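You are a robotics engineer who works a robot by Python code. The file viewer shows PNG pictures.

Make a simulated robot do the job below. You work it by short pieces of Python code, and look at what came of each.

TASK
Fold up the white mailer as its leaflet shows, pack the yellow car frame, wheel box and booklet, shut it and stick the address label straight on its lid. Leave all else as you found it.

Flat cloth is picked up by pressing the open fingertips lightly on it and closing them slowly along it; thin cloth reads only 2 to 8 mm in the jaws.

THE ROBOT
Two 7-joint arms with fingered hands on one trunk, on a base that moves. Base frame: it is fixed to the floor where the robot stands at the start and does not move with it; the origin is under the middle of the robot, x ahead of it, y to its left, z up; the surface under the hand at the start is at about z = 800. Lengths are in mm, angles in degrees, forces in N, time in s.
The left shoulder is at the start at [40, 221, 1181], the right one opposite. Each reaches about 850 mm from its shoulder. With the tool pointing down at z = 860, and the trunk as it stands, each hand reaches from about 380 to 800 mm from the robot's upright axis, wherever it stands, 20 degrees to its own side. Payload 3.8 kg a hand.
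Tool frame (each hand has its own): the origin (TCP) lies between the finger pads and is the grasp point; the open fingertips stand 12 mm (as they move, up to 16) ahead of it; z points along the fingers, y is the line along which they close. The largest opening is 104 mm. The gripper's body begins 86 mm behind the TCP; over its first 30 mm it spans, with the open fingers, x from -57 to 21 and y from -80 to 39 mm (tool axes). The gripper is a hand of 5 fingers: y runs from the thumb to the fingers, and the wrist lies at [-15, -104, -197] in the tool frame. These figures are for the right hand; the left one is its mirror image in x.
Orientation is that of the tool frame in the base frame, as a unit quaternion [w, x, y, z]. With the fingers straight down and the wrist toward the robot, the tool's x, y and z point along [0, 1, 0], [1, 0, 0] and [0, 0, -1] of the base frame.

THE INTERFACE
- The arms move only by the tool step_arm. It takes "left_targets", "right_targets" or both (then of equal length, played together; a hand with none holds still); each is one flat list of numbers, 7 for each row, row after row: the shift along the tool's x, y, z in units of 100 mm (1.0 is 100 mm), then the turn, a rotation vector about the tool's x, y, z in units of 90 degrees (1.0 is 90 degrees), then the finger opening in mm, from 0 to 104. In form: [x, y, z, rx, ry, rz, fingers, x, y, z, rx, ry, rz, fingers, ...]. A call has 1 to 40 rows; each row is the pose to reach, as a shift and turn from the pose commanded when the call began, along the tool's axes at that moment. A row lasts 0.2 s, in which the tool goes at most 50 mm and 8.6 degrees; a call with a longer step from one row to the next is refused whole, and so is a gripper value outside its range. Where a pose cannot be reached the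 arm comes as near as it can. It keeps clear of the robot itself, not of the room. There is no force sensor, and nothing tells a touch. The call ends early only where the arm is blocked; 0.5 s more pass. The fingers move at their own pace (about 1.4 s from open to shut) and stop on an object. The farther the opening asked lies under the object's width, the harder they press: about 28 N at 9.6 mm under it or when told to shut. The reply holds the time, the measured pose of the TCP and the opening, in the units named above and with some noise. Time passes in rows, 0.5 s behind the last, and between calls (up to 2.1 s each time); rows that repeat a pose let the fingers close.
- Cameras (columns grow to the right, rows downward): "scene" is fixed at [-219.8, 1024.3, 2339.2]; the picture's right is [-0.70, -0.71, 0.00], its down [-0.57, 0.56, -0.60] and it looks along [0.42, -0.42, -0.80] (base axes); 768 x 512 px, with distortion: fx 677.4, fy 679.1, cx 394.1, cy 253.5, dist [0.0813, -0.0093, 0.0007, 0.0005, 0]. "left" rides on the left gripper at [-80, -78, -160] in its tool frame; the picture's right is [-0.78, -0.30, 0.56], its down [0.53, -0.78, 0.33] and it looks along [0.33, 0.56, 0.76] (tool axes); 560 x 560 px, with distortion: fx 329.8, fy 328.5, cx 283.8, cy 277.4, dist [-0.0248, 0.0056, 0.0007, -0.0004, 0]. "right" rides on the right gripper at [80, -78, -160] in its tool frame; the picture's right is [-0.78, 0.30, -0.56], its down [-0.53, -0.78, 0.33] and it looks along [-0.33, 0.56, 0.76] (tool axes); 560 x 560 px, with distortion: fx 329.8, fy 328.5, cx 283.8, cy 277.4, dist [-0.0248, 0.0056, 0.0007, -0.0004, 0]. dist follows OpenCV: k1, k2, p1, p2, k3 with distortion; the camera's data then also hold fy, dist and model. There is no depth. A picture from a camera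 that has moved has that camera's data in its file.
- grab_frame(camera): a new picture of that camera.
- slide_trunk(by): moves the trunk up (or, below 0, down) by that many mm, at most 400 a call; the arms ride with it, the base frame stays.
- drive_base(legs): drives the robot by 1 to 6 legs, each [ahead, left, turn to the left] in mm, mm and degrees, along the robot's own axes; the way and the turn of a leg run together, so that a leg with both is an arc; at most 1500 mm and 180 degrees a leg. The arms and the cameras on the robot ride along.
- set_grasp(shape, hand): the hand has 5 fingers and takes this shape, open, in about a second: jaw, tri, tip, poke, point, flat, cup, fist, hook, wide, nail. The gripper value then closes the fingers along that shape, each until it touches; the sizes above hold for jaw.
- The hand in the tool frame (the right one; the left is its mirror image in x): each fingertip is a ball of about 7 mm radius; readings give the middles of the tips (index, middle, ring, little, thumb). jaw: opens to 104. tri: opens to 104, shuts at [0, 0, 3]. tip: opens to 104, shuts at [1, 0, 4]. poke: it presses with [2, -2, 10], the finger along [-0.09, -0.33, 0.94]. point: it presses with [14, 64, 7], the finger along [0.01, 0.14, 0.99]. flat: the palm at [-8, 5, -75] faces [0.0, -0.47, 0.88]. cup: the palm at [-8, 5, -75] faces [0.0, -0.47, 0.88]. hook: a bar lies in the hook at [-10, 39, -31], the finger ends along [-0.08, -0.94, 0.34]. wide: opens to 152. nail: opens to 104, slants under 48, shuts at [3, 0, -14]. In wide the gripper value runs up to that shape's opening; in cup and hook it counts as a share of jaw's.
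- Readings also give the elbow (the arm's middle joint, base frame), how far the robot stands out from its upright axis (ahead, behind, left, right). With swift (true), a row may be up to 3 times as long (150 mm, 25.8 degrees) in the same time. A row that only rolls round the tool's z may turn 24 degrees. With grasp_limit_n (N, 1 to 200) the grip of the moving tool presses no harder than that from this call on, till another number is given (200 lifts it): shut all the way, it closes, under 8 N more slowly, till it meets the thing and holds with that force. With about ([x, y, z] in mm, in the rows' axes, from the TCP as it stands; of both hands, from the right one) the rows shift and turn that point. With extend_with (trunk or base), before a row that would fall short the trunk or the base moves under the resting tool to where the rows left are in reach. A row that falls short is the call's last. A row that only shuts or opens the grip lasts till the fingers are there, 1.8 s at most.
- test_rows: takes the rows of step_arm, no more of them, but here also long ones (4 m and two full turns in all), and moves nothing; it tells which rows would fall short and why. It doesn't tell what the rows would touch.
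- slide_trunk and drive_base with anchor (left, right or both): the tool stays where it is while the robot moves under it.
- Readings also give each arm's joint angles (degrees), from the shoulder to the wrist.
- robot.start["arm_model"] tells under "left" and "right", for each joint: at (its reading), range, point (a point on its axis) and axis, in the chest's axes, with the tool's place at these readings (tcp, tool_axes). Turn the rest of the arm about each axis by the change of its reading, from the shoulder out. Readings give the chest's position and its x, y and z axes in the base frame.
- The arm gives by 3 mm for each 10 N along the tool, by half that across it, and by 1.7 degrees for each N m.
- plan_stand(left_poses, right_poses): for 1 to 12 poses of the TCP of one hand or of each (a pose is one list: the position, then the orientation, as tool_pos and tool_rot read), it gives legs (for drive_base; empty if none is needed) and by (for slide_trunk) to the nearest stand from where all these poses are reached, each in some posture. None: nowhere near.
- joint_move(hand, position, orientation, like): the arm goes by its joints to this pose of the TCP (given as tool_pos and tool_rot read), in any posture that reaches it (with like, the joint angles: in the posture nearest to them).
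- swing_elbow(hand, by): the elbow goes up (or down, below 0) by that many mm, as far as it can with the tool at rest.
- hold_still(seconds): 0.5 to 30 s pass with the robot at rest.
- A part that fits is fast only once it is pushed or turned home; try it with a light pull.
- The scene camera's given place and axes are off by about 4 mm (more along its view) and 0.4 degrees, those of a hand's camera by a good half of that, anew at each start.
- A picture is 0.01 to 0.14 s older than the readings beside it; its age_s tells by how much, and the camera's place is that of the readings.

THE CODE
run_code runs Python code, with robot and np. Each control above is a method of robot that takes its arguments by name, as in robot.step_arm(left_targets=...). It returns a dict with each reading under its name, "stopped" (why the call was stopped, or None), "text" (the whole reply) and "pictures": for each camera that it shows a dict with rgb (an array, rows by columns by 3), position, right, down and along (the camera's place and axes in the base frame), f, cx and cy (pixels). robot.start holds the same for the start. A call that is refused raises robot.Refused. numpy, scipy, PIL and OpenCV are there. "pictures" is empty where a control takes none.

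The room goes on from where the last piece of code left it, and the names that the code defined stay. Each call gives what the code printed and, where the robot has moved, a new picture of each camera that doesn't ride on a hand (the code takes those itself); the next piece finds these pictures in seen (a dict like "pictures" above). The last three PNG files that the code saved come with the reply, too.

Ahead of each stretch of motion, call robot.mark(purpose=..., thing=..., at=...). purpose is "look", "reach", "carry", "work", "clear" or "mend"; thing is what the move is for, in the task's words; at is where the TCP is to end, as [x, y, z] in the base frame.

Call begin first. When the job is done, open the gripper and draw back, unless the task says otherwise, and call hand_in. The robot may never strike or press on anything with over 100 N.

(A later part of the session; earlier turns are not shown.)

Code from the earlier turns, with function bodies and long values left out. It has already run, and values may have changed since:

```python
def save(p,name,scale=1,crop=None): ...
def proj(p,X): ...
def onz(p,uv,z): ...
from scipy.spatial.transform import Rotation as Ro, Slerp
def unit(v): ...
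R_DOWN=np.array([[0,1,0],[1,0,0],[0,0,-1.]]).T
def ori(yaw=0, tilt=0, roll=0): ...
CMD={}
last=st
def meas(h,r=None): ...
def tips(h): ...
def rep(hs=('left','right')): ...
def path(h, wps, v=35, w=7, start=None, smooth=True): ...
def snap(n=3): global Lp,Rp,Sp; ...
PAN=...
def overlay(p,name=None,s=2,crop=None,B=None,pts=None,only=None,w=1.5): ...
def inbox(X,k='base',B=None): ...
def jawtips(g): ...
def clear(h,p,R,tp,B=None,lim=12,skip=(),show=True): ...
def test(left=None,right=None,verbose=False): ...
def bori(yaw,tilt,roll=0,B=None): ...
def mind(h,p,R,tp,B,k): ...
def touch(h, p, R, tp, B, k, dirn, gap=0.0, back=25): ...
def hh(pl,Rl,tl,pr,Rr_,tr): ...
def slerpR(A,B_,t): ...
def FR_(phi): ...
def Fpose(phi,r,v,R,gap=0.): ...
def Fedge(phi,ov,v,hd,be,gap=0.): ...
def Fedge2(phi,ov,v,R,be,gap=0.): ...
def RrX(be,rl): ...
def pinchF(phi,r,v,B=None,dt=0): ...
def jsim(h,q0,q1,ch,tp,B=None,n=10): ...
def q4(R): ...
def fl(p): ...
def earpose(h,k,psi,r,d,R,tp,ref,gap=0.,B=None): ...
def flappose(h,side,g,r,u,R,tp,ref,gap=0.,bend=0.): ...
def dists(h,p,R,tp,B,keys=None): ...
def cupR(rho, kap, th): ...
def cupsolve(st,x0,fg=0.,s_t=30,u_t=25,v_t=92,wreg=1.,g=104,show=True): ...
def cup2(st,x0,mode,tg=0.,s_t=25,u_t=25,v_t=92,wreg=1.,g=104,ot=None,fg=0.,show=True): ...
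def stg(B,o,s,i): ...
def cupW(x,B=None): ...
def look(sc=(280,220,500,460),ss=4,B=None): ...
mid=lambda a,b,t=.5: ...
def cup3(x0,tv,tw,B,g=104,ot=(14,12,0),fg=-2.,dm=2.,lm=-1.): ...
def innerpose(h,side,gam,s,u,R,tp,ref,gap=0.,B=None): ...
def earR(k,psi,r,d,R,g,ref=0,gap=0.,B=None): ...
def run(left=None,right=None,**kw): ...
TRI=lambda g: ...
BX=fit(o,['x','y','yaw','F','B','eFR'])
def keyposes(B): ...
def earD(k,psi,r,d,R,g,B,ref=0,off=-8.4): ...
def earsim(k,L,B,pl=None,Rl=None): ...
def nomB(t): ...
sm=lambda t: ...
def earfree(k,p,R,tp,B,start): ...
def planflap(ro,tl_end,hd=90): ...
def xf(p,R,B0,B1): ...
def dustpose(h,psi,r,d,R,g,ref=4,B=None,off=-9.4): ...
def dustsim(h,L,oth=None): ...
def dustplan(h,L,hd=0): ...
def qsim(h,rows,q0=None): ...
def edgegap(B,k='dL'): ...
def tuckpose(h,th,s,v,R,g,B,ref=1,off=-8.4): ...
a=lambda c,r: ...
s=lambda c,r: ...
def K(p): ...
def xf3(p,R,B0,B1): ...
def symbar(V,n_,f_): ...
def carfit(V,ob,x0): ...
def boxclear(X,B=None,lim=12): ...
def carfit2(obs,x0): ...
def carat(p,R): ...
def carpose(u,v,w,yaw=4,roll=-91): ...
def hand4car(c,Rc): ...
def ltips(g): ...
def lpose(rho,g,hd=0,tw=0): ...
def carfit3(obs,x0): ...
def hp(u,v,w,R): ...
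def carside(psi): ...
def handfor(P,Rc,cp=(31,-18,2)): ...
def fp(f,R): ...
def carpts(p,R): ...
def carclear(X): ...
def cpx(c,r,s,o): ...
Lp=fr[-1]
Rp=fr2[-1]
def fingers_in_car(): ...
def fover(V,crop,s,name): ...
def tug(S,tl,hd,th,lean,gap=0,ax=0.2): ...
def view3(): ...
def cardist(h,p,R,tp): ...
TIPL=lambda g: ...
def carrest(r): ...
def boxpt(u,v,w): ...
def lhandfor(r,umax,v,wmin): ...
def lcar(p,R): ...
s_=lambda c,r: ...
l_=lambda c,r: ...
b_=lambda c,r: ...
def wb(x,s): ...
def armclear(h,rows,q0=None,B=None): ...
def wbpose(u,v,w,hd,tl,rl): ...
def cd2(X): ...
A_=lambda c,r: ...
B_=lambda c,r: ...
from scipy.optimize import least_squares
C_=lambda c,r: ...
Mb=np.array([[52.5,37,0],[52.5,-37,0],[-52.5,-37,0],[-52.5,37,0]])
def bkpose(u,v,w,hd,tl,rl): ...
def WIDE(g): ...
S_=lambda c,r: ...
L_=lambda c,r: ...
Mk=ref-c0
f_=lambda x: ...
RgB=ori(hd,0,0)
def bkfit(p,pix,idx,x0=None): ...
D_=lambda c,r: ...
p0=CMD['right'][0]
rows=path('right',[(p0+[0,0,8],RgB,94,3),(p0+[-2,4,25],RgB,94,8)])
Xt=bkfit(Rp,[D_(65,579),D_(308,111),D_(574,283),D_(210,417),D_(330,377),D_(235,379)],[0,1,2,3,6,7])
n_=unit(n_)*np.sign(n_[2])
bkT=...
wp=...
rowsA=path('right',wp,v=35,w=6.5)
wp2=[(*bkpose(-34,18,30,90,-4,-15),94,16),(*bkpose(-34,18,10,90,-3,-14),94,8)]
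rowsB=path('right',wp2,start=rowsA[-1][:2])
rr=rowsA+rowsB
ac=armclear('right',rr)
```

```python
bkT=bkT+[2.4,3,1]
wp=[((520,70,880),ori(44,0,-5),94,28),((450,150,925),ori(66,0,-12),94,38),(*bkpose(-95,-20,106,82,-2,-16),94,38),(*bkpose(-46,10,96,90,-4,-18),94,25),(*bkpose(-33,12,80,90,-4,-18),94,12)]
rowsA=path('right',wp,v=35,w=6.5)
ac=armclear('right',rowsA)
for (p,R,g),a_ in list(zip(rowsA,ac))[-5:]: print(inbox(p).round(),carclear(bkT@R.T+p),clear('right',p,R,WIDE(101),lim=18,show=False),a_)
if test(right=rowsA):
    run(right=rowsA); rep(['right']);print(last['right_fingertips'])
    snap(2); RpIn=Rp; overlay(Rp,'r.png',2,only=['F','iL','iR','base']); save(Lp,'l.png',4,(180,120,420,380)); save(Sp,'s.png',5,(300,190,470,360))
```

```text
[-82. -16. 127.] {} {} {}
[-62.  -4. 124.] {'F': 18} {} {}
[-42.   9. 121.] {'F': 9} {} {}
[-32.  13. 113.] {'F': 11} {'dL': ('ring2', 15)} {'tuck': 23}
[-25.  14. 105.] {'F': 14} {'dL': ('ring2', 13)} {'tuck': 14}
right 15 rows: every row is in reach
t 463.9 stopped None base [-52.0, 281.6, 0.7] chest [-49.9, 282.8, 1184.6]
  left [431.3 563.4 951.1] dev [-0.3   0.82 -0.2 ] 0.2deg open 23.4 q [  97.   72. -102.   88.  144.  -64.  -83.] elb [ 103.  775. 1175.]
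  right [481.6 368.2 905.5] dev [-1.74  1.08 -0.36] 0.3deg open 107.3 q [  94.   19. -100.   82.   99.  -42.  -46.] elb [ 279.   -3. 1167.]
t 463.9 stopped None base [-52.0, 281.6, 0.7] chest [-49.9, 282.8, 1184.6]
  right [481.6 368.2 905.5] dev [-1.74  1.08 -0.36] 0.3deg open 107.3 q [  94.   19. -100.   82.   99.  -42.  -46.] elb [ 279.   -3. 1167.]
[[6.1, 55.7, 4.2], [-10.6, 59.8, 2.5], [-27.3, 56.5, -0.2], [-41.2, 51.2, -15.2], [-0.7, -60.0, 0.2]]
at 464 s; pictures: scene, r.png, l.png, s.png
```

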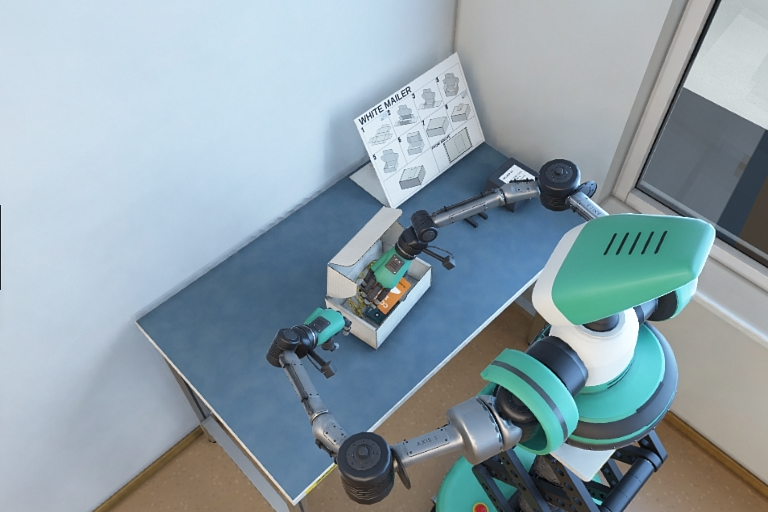

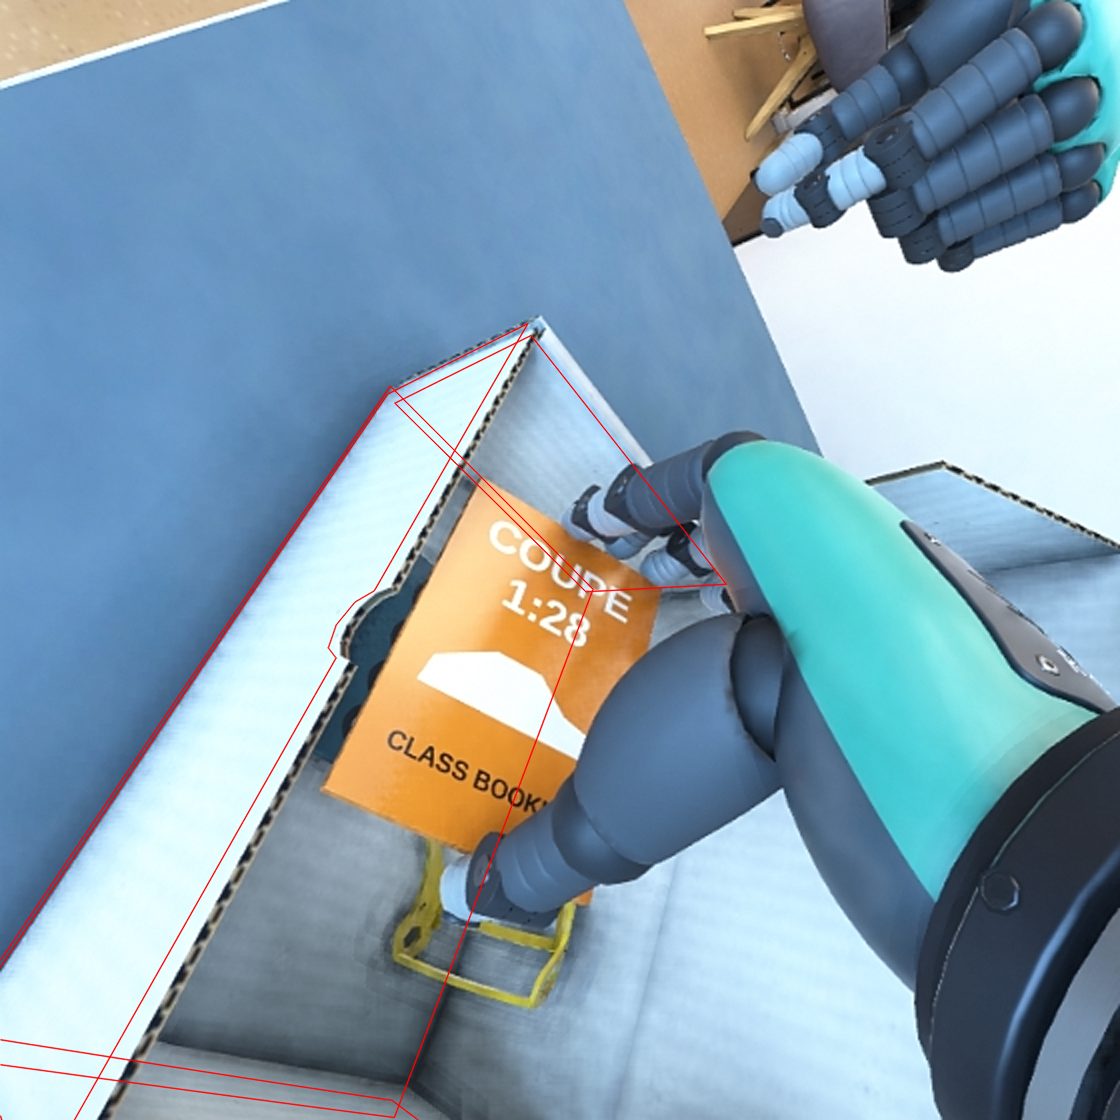

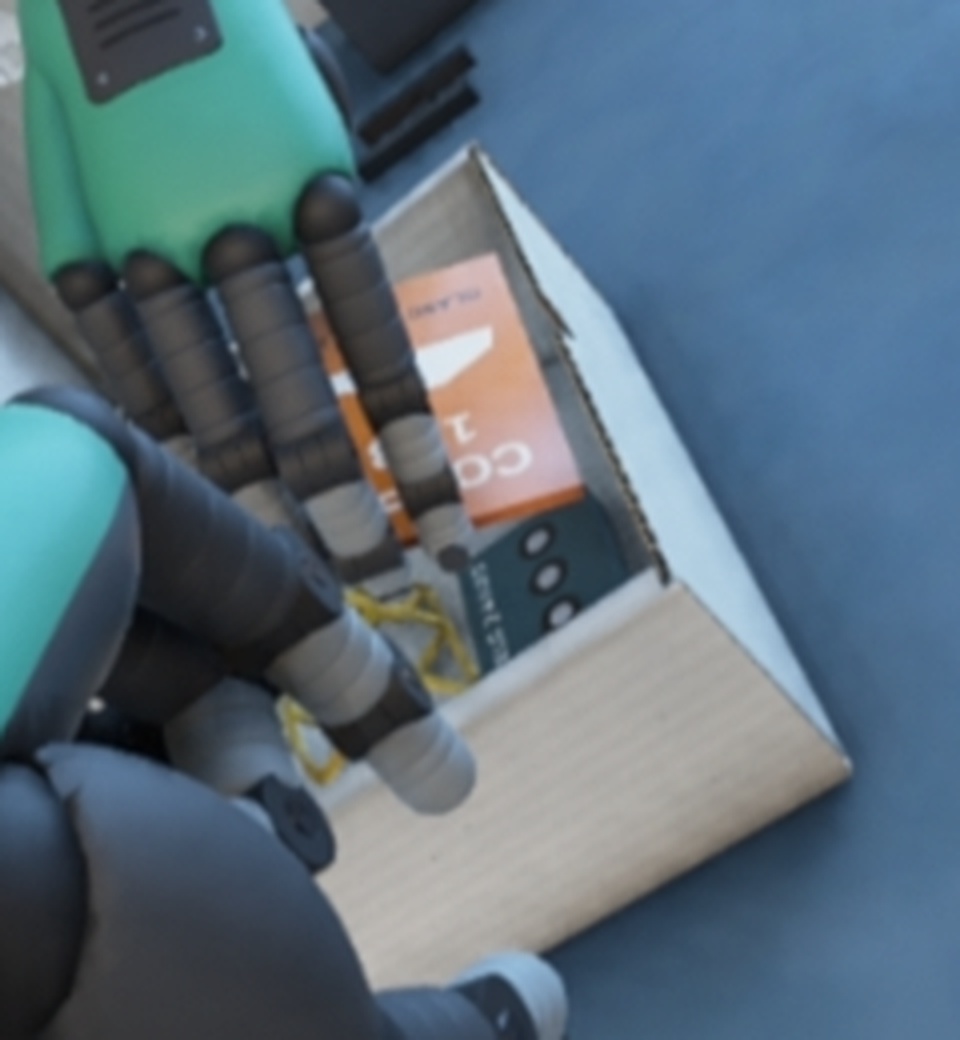

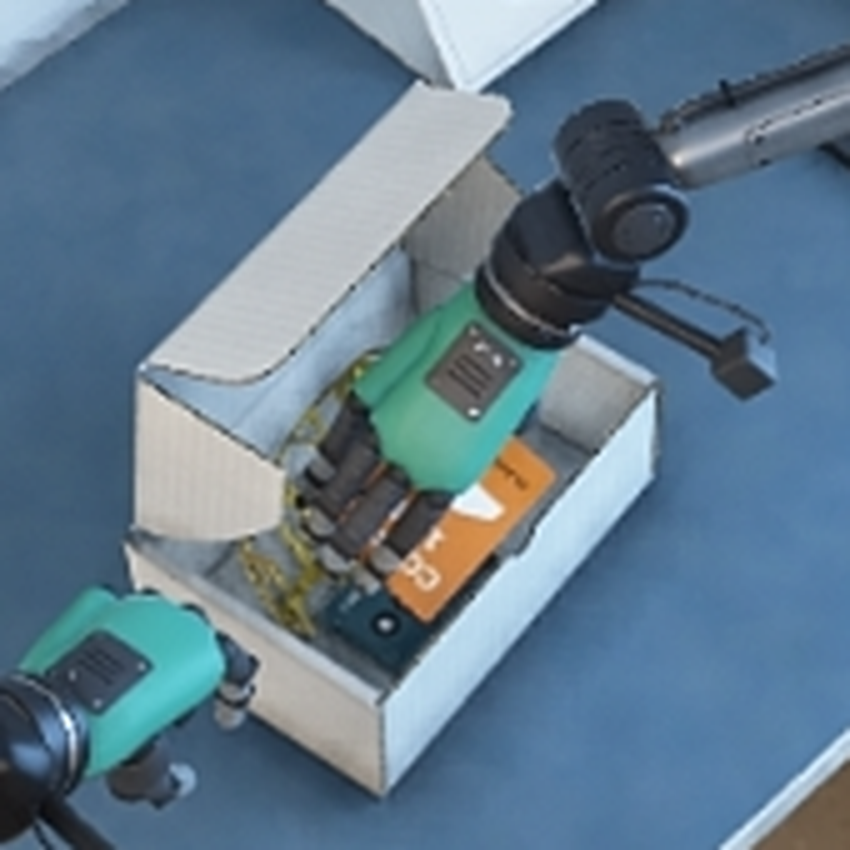

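```python
wp2=[(*bkpose(-33,22,45,90,-4,-17),94,16),(*bkpose(-30,28,18,90,-3,-14),94,12),(*bkpose(-29,28,8,90,-2,-13),94,6)]
rowsB=path('right',wp2)
ac=armclear('right',rowsB)
for (p,R,g),a_ in zip(rowsB,ac): print(inbox(p).round(),carclear(bkT@R.T+p),clear('right',p,R,WIDE(104),lim=18,show=False),a_, inbox(p+R@[-42,50,-15]).round())
p,R,_=rowsB[-1];clear('right',p,R,WIDE(120),lim=18)
X=np.array([inbox(x) for x in bkT@R.T+p]);print(X.min(0),X.max(0))
print([inbox(x).round() for x in onz(Sp,[cpx(312,632,5,(300,190))],803)])
print([inbox(x).round() for x in onz(Sp,[cpx(243,548,5,(300,190))],868)])
```

```text
[-25.  18.  90.] {'F': 10} {'dL': ('ring1', 11)} {'tuck': 9} [ 12.  69. 113.]
[-25.  22.  75.] {'F': 10} {'dL': ('little2', 14)} {'tuck': 10} [12. 73. 98.]
[-24.  25.  62.] {'F': 10} {'dL': ('little1', 15), 'iL': ('middle2', 18)} {'tuck': 12} [13. 76. 85.]
[-23.  28.  50.] {'F': 11} {'dL': ('little1', 18), 'sL': ('middle2', 17), 'iL': ('middle2', 15)} {'tuck': 15, 'dR': 24} [14. 78. 73.]
[-22.  30.  39.] {'base': 18, 'F': 12} {'eFL': ('middle2', 17), 'sL': ('ring1', 17), 'iL': ('middle2', 13)} {'tuck': 22, 'dR': 13} [16. 81. 61.]
[-21.  30.  33.] {'base': 13, 'F': 12} {'eFL': ('middle2', 17), 'sL': ('ring1', 18), 'iL': ('middle2', 13)} {'dR': 7} [17. 80. 56.]
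[-21.  30.  27.] {'base': 8, 'F': 13} {'base': ('index3', 14), 'eFL': ('middle2', 17), 'iL': ('middle2', 13), 'table': ('index3', 16)} {'dR': 1} [17. 80. 50.]
{'base': ('index3', 17), 'eFL': ('middle2', 11), 'eBL': ('ring2', 13), 'oL': ('middle2', 14), 'sL': ('ring1', 16), 'iL': ('middle2', 7)}
[-67.41 -24.82   8.  ] [ 9.41 80.82 45.12]
[array([ 9., 69.,  2.])]
[array([43., 80., 67.])]
at 464 s; pictures: none, as the robot has not moved
```

```python
run(right=rowsB); rep(['right'])
robot.mark(purpose='clear',thing='booklet',at=list(boxpt(-100,-10,135)))
p,R=CMD['right']
run(right=[(p,R,112),(p,R,120),(p,R,120)]); rep(['right']);print(last['right_fingertips'])
snap(2); overlay(Rp,'r.png',2,only=['F','iL','iR','base']); save(Lp,'l.png',4,(180,120,420,380)); save(Sp,'s.png',5,(300,190,470,360))
```

```text
t 465.7 stopped None base [-52.0, 281.6, 0.7] chest [-48.4, 282.8, 1185.4]
  left [431.2 563.4 951. ] dev [-0.4   0.82 -0.3 ] 0.2deg open 23.4 q [  97.   72. -102.   88.  144.  -64.  -84.] elb [ 102.  776. 1177.]
  right [483.1 383.7 831.8] dev [-1.73  0.09  3.06] 0.2deg open 107.3 q [ 84.  13. -99.  69. 104. -42. -56.] elb [ 277.   32. 1119.]
t 465.7 stopped None base [-52.0, 281.6, 0.7] chest [-48.4, 282.8, 1185.4]
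  right [483.1 383.7 831.8] dev [-1.73  0.09  3.06] 0.2deg open 107.3 q [ 84.  13. -99.  69. 104. -42. -56.] elb [ 277.   32. 1119.]
t 467.2 stopped None base [-52.0, 281.6, 0.7] chest [-48.3, 282.8, 1185.4]
  left [431.2 563.4 950.9] dev [-0.4   0.82 -0.4 ] 0.2deg open 23.4 q [  97.   72. -102.   88.  144.  -64.  -84.] elb [ 102.  776. 1177.]
  right [483.5 383.7 831.4] dev [-1.33  0.09  2.66] 0.2deg open 119.6 q [ 84.  13. -99.  69. 104. -42. -56.] elb [ 277.   32. 1119.]
t 467.2 stopped None base [-52.0, 281.6, 0.7] chest [-48.3, 282.8, 1185.4]
  right [483.5 383.7 831.4] dev [-1.33  0.09  2.66] 0.2deg open 119.6 q [ 84.  13. -99.  69. 104. -42. -56.] elb [ 277.   32. 1119.]
[[5.7, 67.2, -1.5], [-11.6, 65.6, 0.7], [-26.8, 68.7, -4.6], [-42.9, 62.0, -22.6], [0.5, -66.7, -3.5]]
at 467 s; pictures: scene, r.png, l.png, s.png
```

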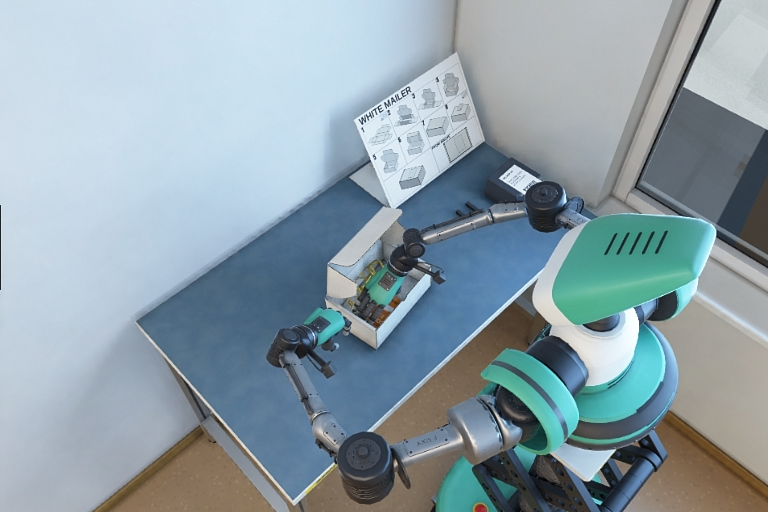

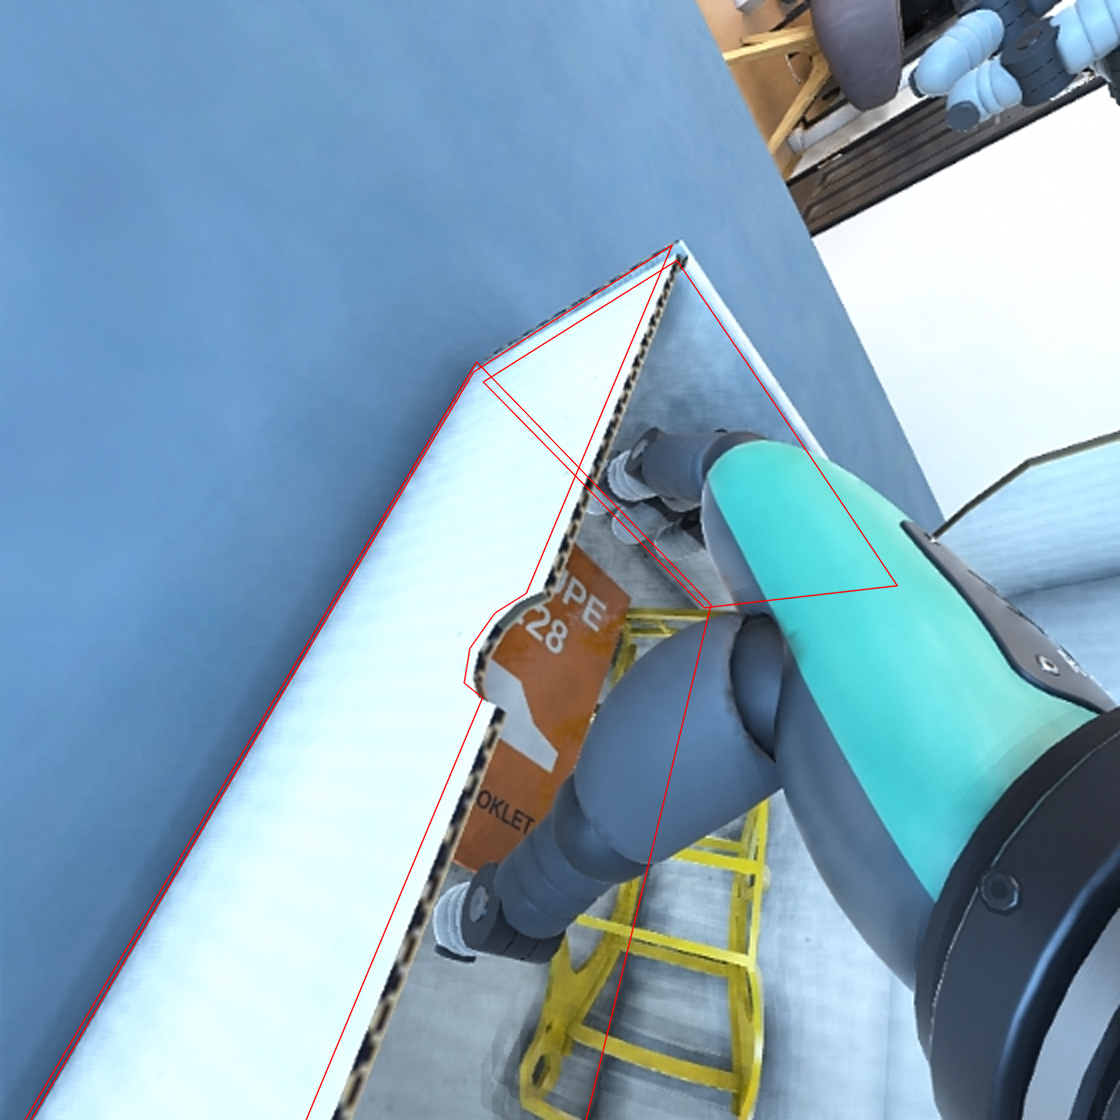

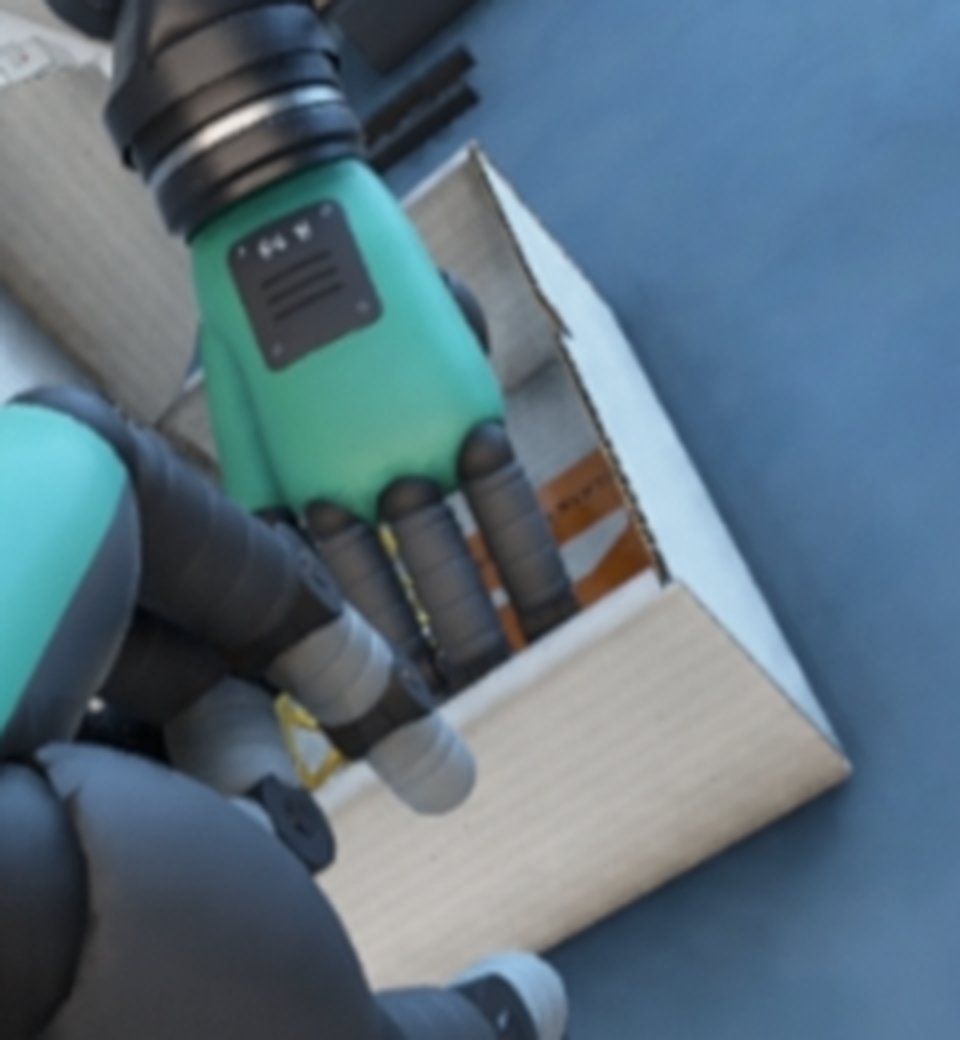

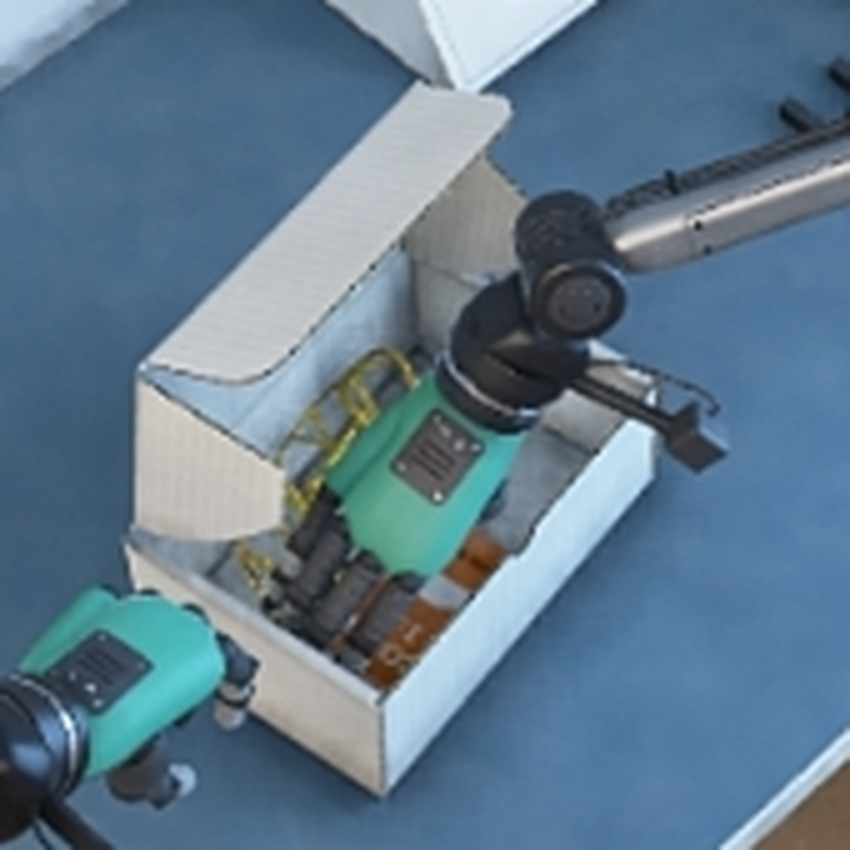

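```python
print(PAN);print(BX)
wp=[(boxpt(-23,26,52),bori(90,-4,-15),112,12),(boxpt(-28,12,108),bori(90,-4,-18),80,20),(boxpt(-70,-5,135),bori(84,0,-16),70,30),(boxpt(-115,-10,215),bori(50,4,-8),66,35)]
rowsX=path('right',wp,v=35,w=7)
ac=armclear('right',rowsX)
for (p,R,g),a_ in zip(rowsX,ac): print(inbox(p).round(),g,clear('right',p,R,WIDE(112) if inbox(p)[2]<80 else jawtips(90),lim=18,show=False),a_)
print(qsim('right',rowsX))
```

```text
{'base': (None, None, None, [(-79.5, -124.5), (-79.5, 124.5), (79.5, 124.5), (79.5, -124.5)]), 'F': ('base', (-79.5, 0), (0, 1), [(-79.5, -121.5), (-79.5, 121.5), (-167.5, 121.5), (-167.5, 10), (-160.5, 7), (-157.5, 0), (-160.5, -7), (-167.5, -10), (-167.5, -121.5)]), 'B': ('base', (79.5, 0), (0, -1), [(79.5, -121.5), (79.5, 121.5), (167.5, 121.5), (167.5, -121.5)]), 'lid': ('B', (167.5, 0), (0, -1), [(167.5, -111.5), (167.5, 111.5), (322.5, 111.5), (322.5, -111.5)]), 'tuck': ('lid', (322.5, 0), (0, -1), [(322.5, -108), (322.5, 108), (384.5, 108), (398.5, 102), (404.5, 88), (404.5, -88), (398.5, -102), (384.5, -108)]), 'eFL': ('F', (0, 121.5), (1, 0), [(-81.5, 121.5), (-81.5, 192), (-85.5, 195.5), (-148.5, 195.5), (-161.5, 171), (-165.5, 121.5)]), 'eBL': ('B', (0, 121.5), (1, 0), [(81.5, 121.5), (81.5, 192), (85.5, 195.5), (148.5, 195.5), (161.5, 171), (165.5, 121.5)]), 'dL': ('lid', (0, 111.5), (1, 0), [(169.5, 111.5), (172.5, 126), (181.5, 142), (195.5, 158), (213.5, 175), (235.5, 190.5), (289.5, 190.5), (316.5, 111.5)]), 'oL': ('base', (0, 124.5), (1, 0), [(-81, 124.5), (81, 124.5), (81, 212.5), (-81, 212.5)]), 'sL': ('oL', (0, 212.5), (1, 0), [(-77, 212.5), (77, 212.5), (77, 219.5), (-77, 219.5)]), 'iL': ('sL', (0, 219.5), (1, 0), [(-77, 219.5), (77, 219.5), (74, 305), (-74, 305)]), 'eFR': ('F', (0, -121.5), (-1, 0), [(-81.5, -121.5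), (-81.5, -192), (-85.5, -195.5), (-148.5, -195.5), (-161.5, -171), (-165.5, -121.5)]), 'eBR': ('B', (0, -121.5), (-1, 0), [(81.5, -121.5), (81.5, -192), (85.5, -195.5), (148.5, -195.5), (161.5, -171), (165.5, -121.5)]), 'dR': ('lid', (0, -111.5), (-1, 0), [(169.5, -111.5), (172.5, -126), (181.5, -142), (195.5, -158), (213.5, -175), (235.5, -190.5), (289.5, -190.5), (316.5, -111.5)]), 'oR': ('base', (0, -124.5), (-1, 0), [(-81, -124.5), (81, -124.5), (81, -212.5), (-81, -212.5)]), 'sR': ('oR', (0, -212.5), (-1, 0), [(-77, -212.5), (77, -212.5), (77, -219.5), (-77, -219.5)]), 'iR': ('sR', (0, -219.5), (-1, 0), [(-77, -219.5), (77, -219.5), (74, -305), (-74, -305)])}
{'x': np.float64(510.1459672184138), 'y': np.float64(357.43969785752114), 'z': 801.3, 'yaw': np.float64(9.130044749746267), 'pitch': 0, 'roll': 0, 'F': 88.5, 'B': np.float64(86.8178856520507), 'lid': np.float64(9.839369614249142), 'tuck': np.float64(53.49886428889131), 'eFL': 90, 'eBL': 90, 'dL': 101, 'oL': 90, 'sL': 90, 'iL': 90, 'eFR': 90, 'eBR': 90, 'dR': np.float64(93.5594130845379), 'oR': 90, 'sR': 90, 'iR': 90}
[-22.  28.  39.] 112 {'eFL': ('middle2', 16), 'eBL': ('ring2', 18), 'sL': ('middle1', 16), 'iL': ('middle2', 12)} {'tuck': 22, 'dR': 12}
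[-23.  26.  50.] 112 {'eFL': ('middle2', 17), 'dL': ('little1', 17), 'sL': ('middle2', 16), 'iL': ('middle2', 13)} {'tuck': 14, 'dR': 24}
[-24.  22.  68.] 80 {'dL': ('little2', 14), 'iL': ('middle2', 18)} {'tuck': 8}
[-26.  17.  87.] 80 {'dL': ('ring1', 15)} {'tuck': 8}
[-28.  13. 106.] 80 {'dL': ('ring2', 16)} {'tuck': 16}
[-48.   4. 121.] 70 {} {}
[-70.  -5. 136.] 66 {} {}
[-79.  -6. 152.] 66 {} {}
[-88.  -7. 168.] 66 {} {}
[-97.  -8. 183.] 66 {} {}
[-106.   -9.  199.] 66 {} {}
[-115.  -10.  215.] 66 {} {}
('emax 0 mmin 27 dq 11', array([ 88.,  35., -77., 117.,  65., -64.,  22.]))
at 467 s; pictures: none, as the robot has not moved
```

```python
if test(right=rowsX):
    run(right=rowsX,grasp_limit_n=200); rep(['right']);print(last['right_fingertips'])
    snap(3); overlay(Rp,'r.png',2); overlay(Lp,'l.png',3,(60,60,420,400)); overlay(Sp,'s.png',5,(300,190,470,360))
```

```text
right 12 rows: every row is in reach
t 470.1 stopped None base [-52.0, 281.6, 0.7] chest [-49.4, 283.3, 1184.7]
  left [431.  563.3 951.1] dev [-0.6   0.72 -0.2 ] 0.2deg open 23.4 q [  97.   72. -102.   88.  144.  -64.  -83.] elb [ 103.  775. 1178.]
  right [ 399.7  326.7 1016.4] dev [ 1.51 -2.62  0.1 ] 0.3deg open 65.5 q [ 112.   36. -102.  117.   74.  -47.   29.] elb [ 238.  -85. 1248.]
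t 470.1 stopped None base [-52.0, 281.6, 0.7] chest [-49.4, 283.3, 1184.7]
  right [ 399.7  326.7 1016.4] dev [ 1.51 -2.62  0.1 ] 0.3deg open 65.5 q [ 112.   36. -102.  117.   74.  -47.   29.] elb [ 238.  -85. 1248.]
[[5.8, 40.0, 4.7], [-11.2, 40.7, 3.6], [-27.8, 39.7, 0.1], [-42.1, 42.2, -12.2], [-0.1, -40.9, 3.2]]
at 470 s; pictures: scene, r.png, l.png, s.png
```

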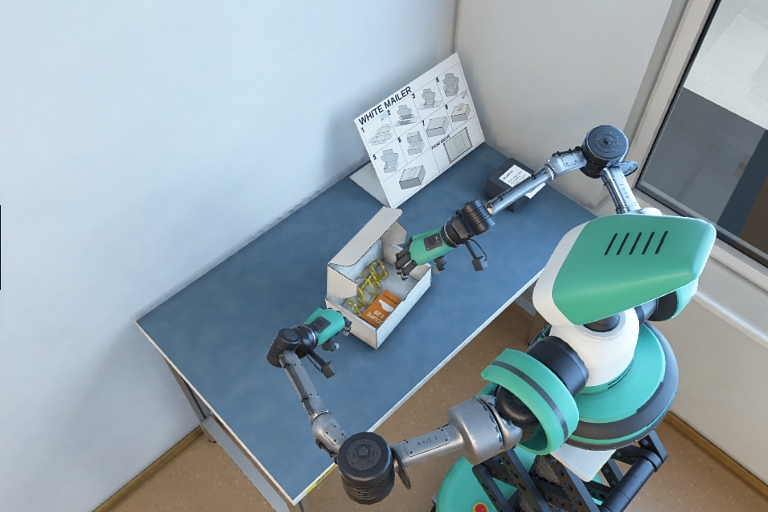

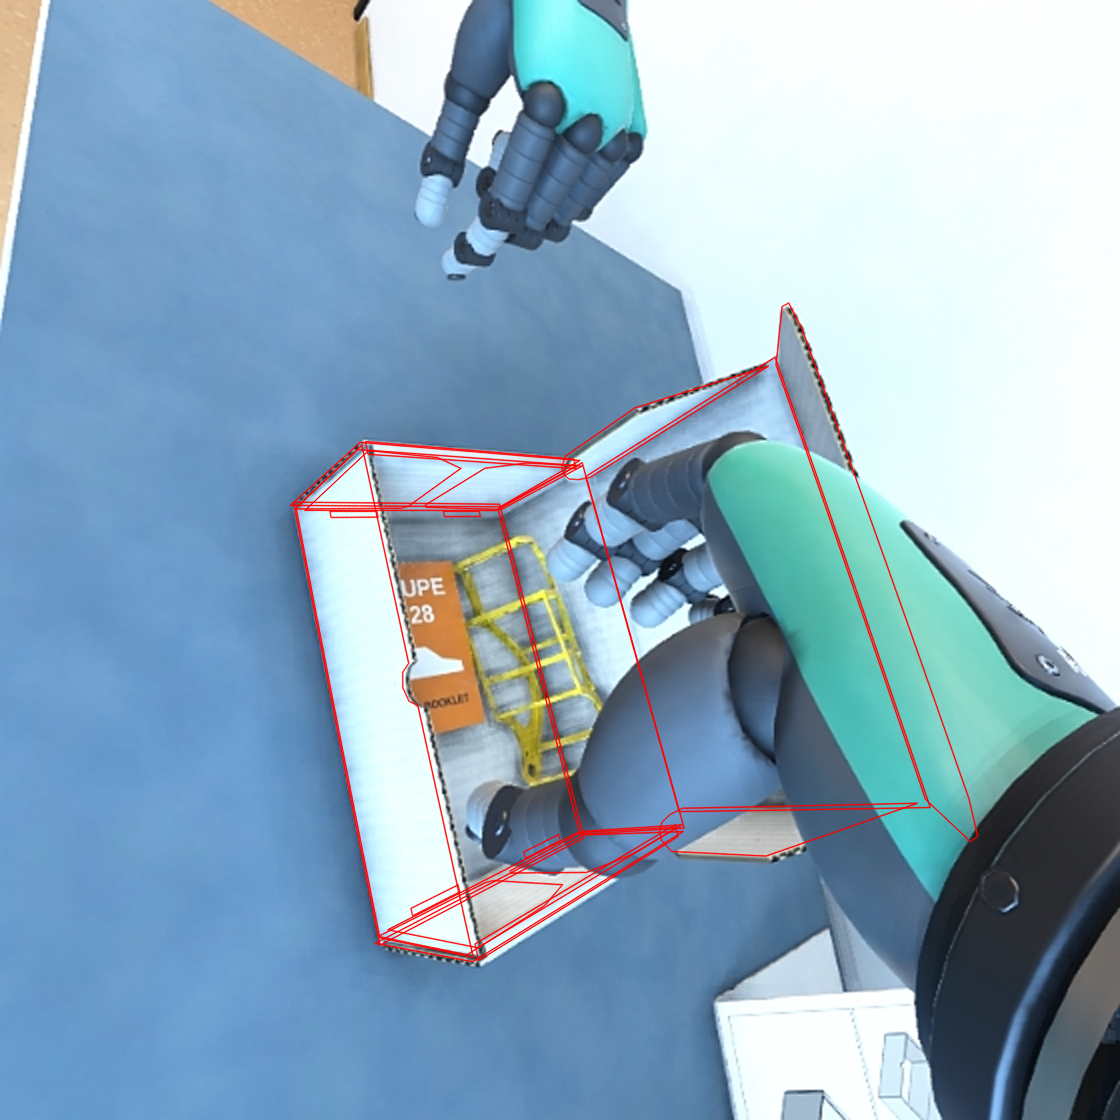

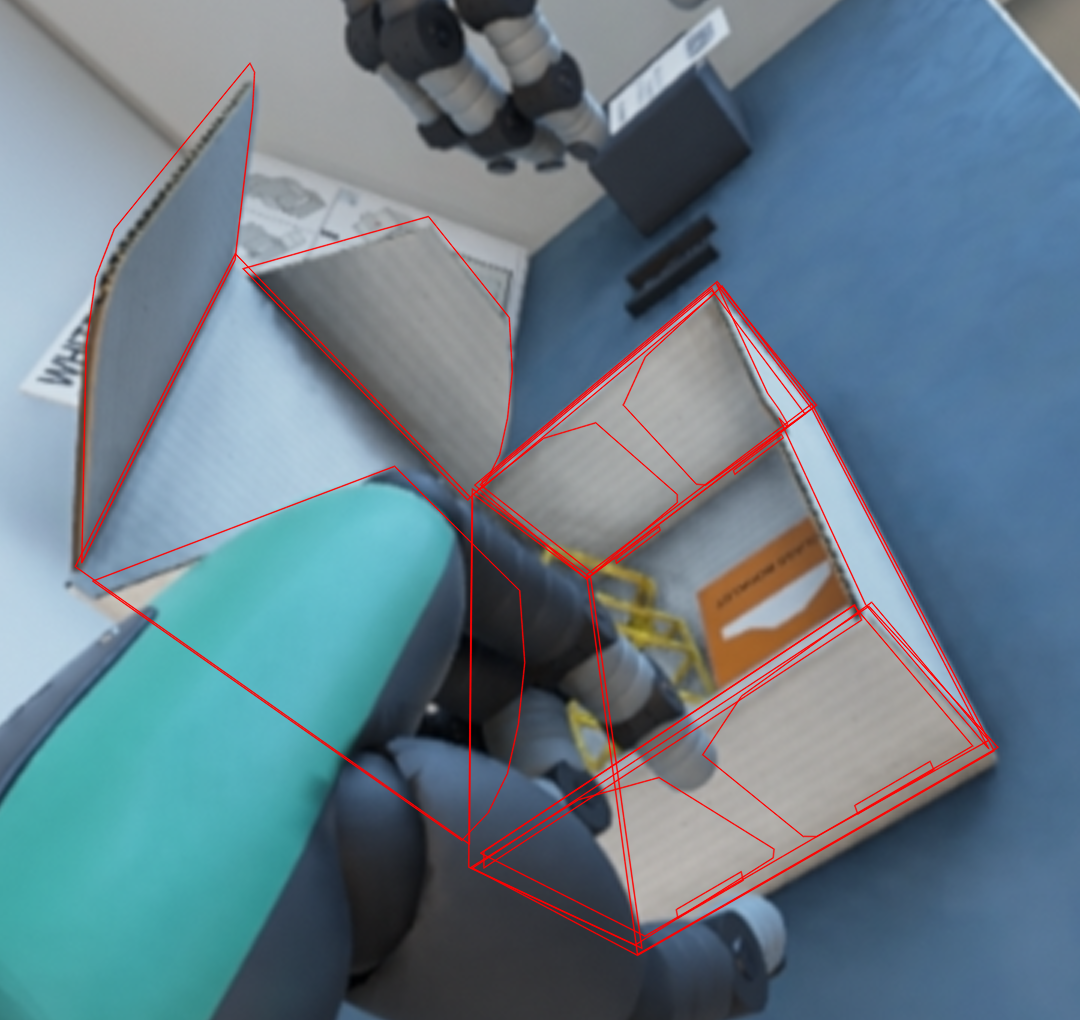

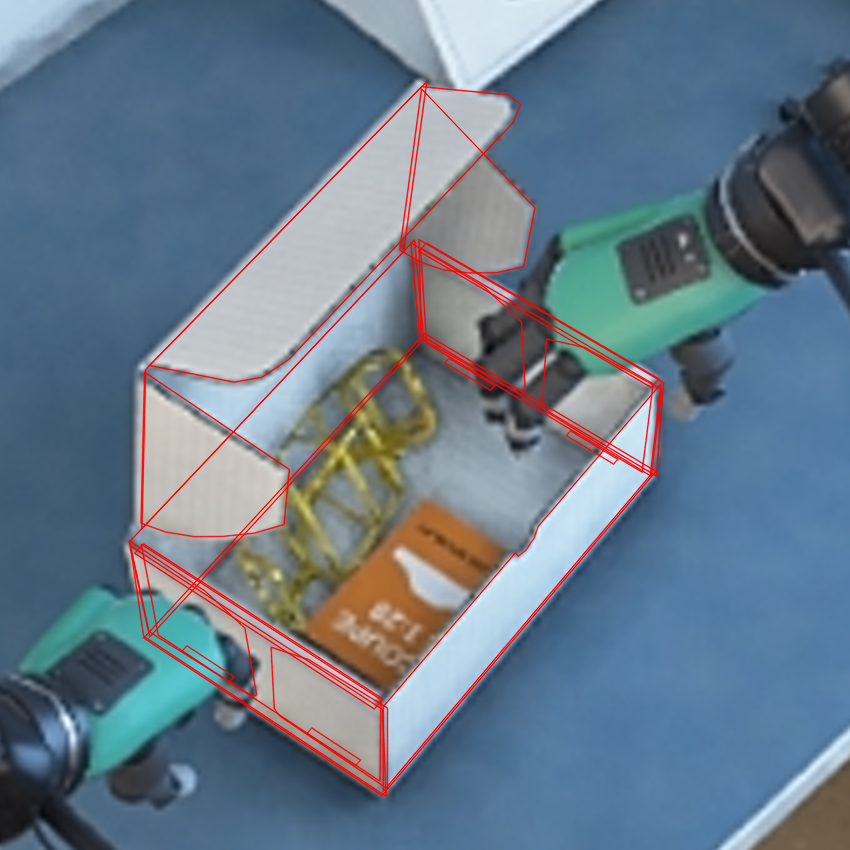

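```python
RpC,LpC,SpC=Rp,Lp,Sp
print([inbox(x).round(1) for x in onz(Rp,[C_(452,562),C_(483,722)],821)])
save(Rp,'r.png',6,(135,140,445,290)); save(Lp,'l.png',4,(60,60,420,400)); save(Rp,'r2.png',6,(180,380,430,500))
```

```text
[array([ 9.8, 76.1, 19.7]), array([  4.9, -28.4,  19.7])]
at 470 s; pictures: r.png, l.png, r2.png
```

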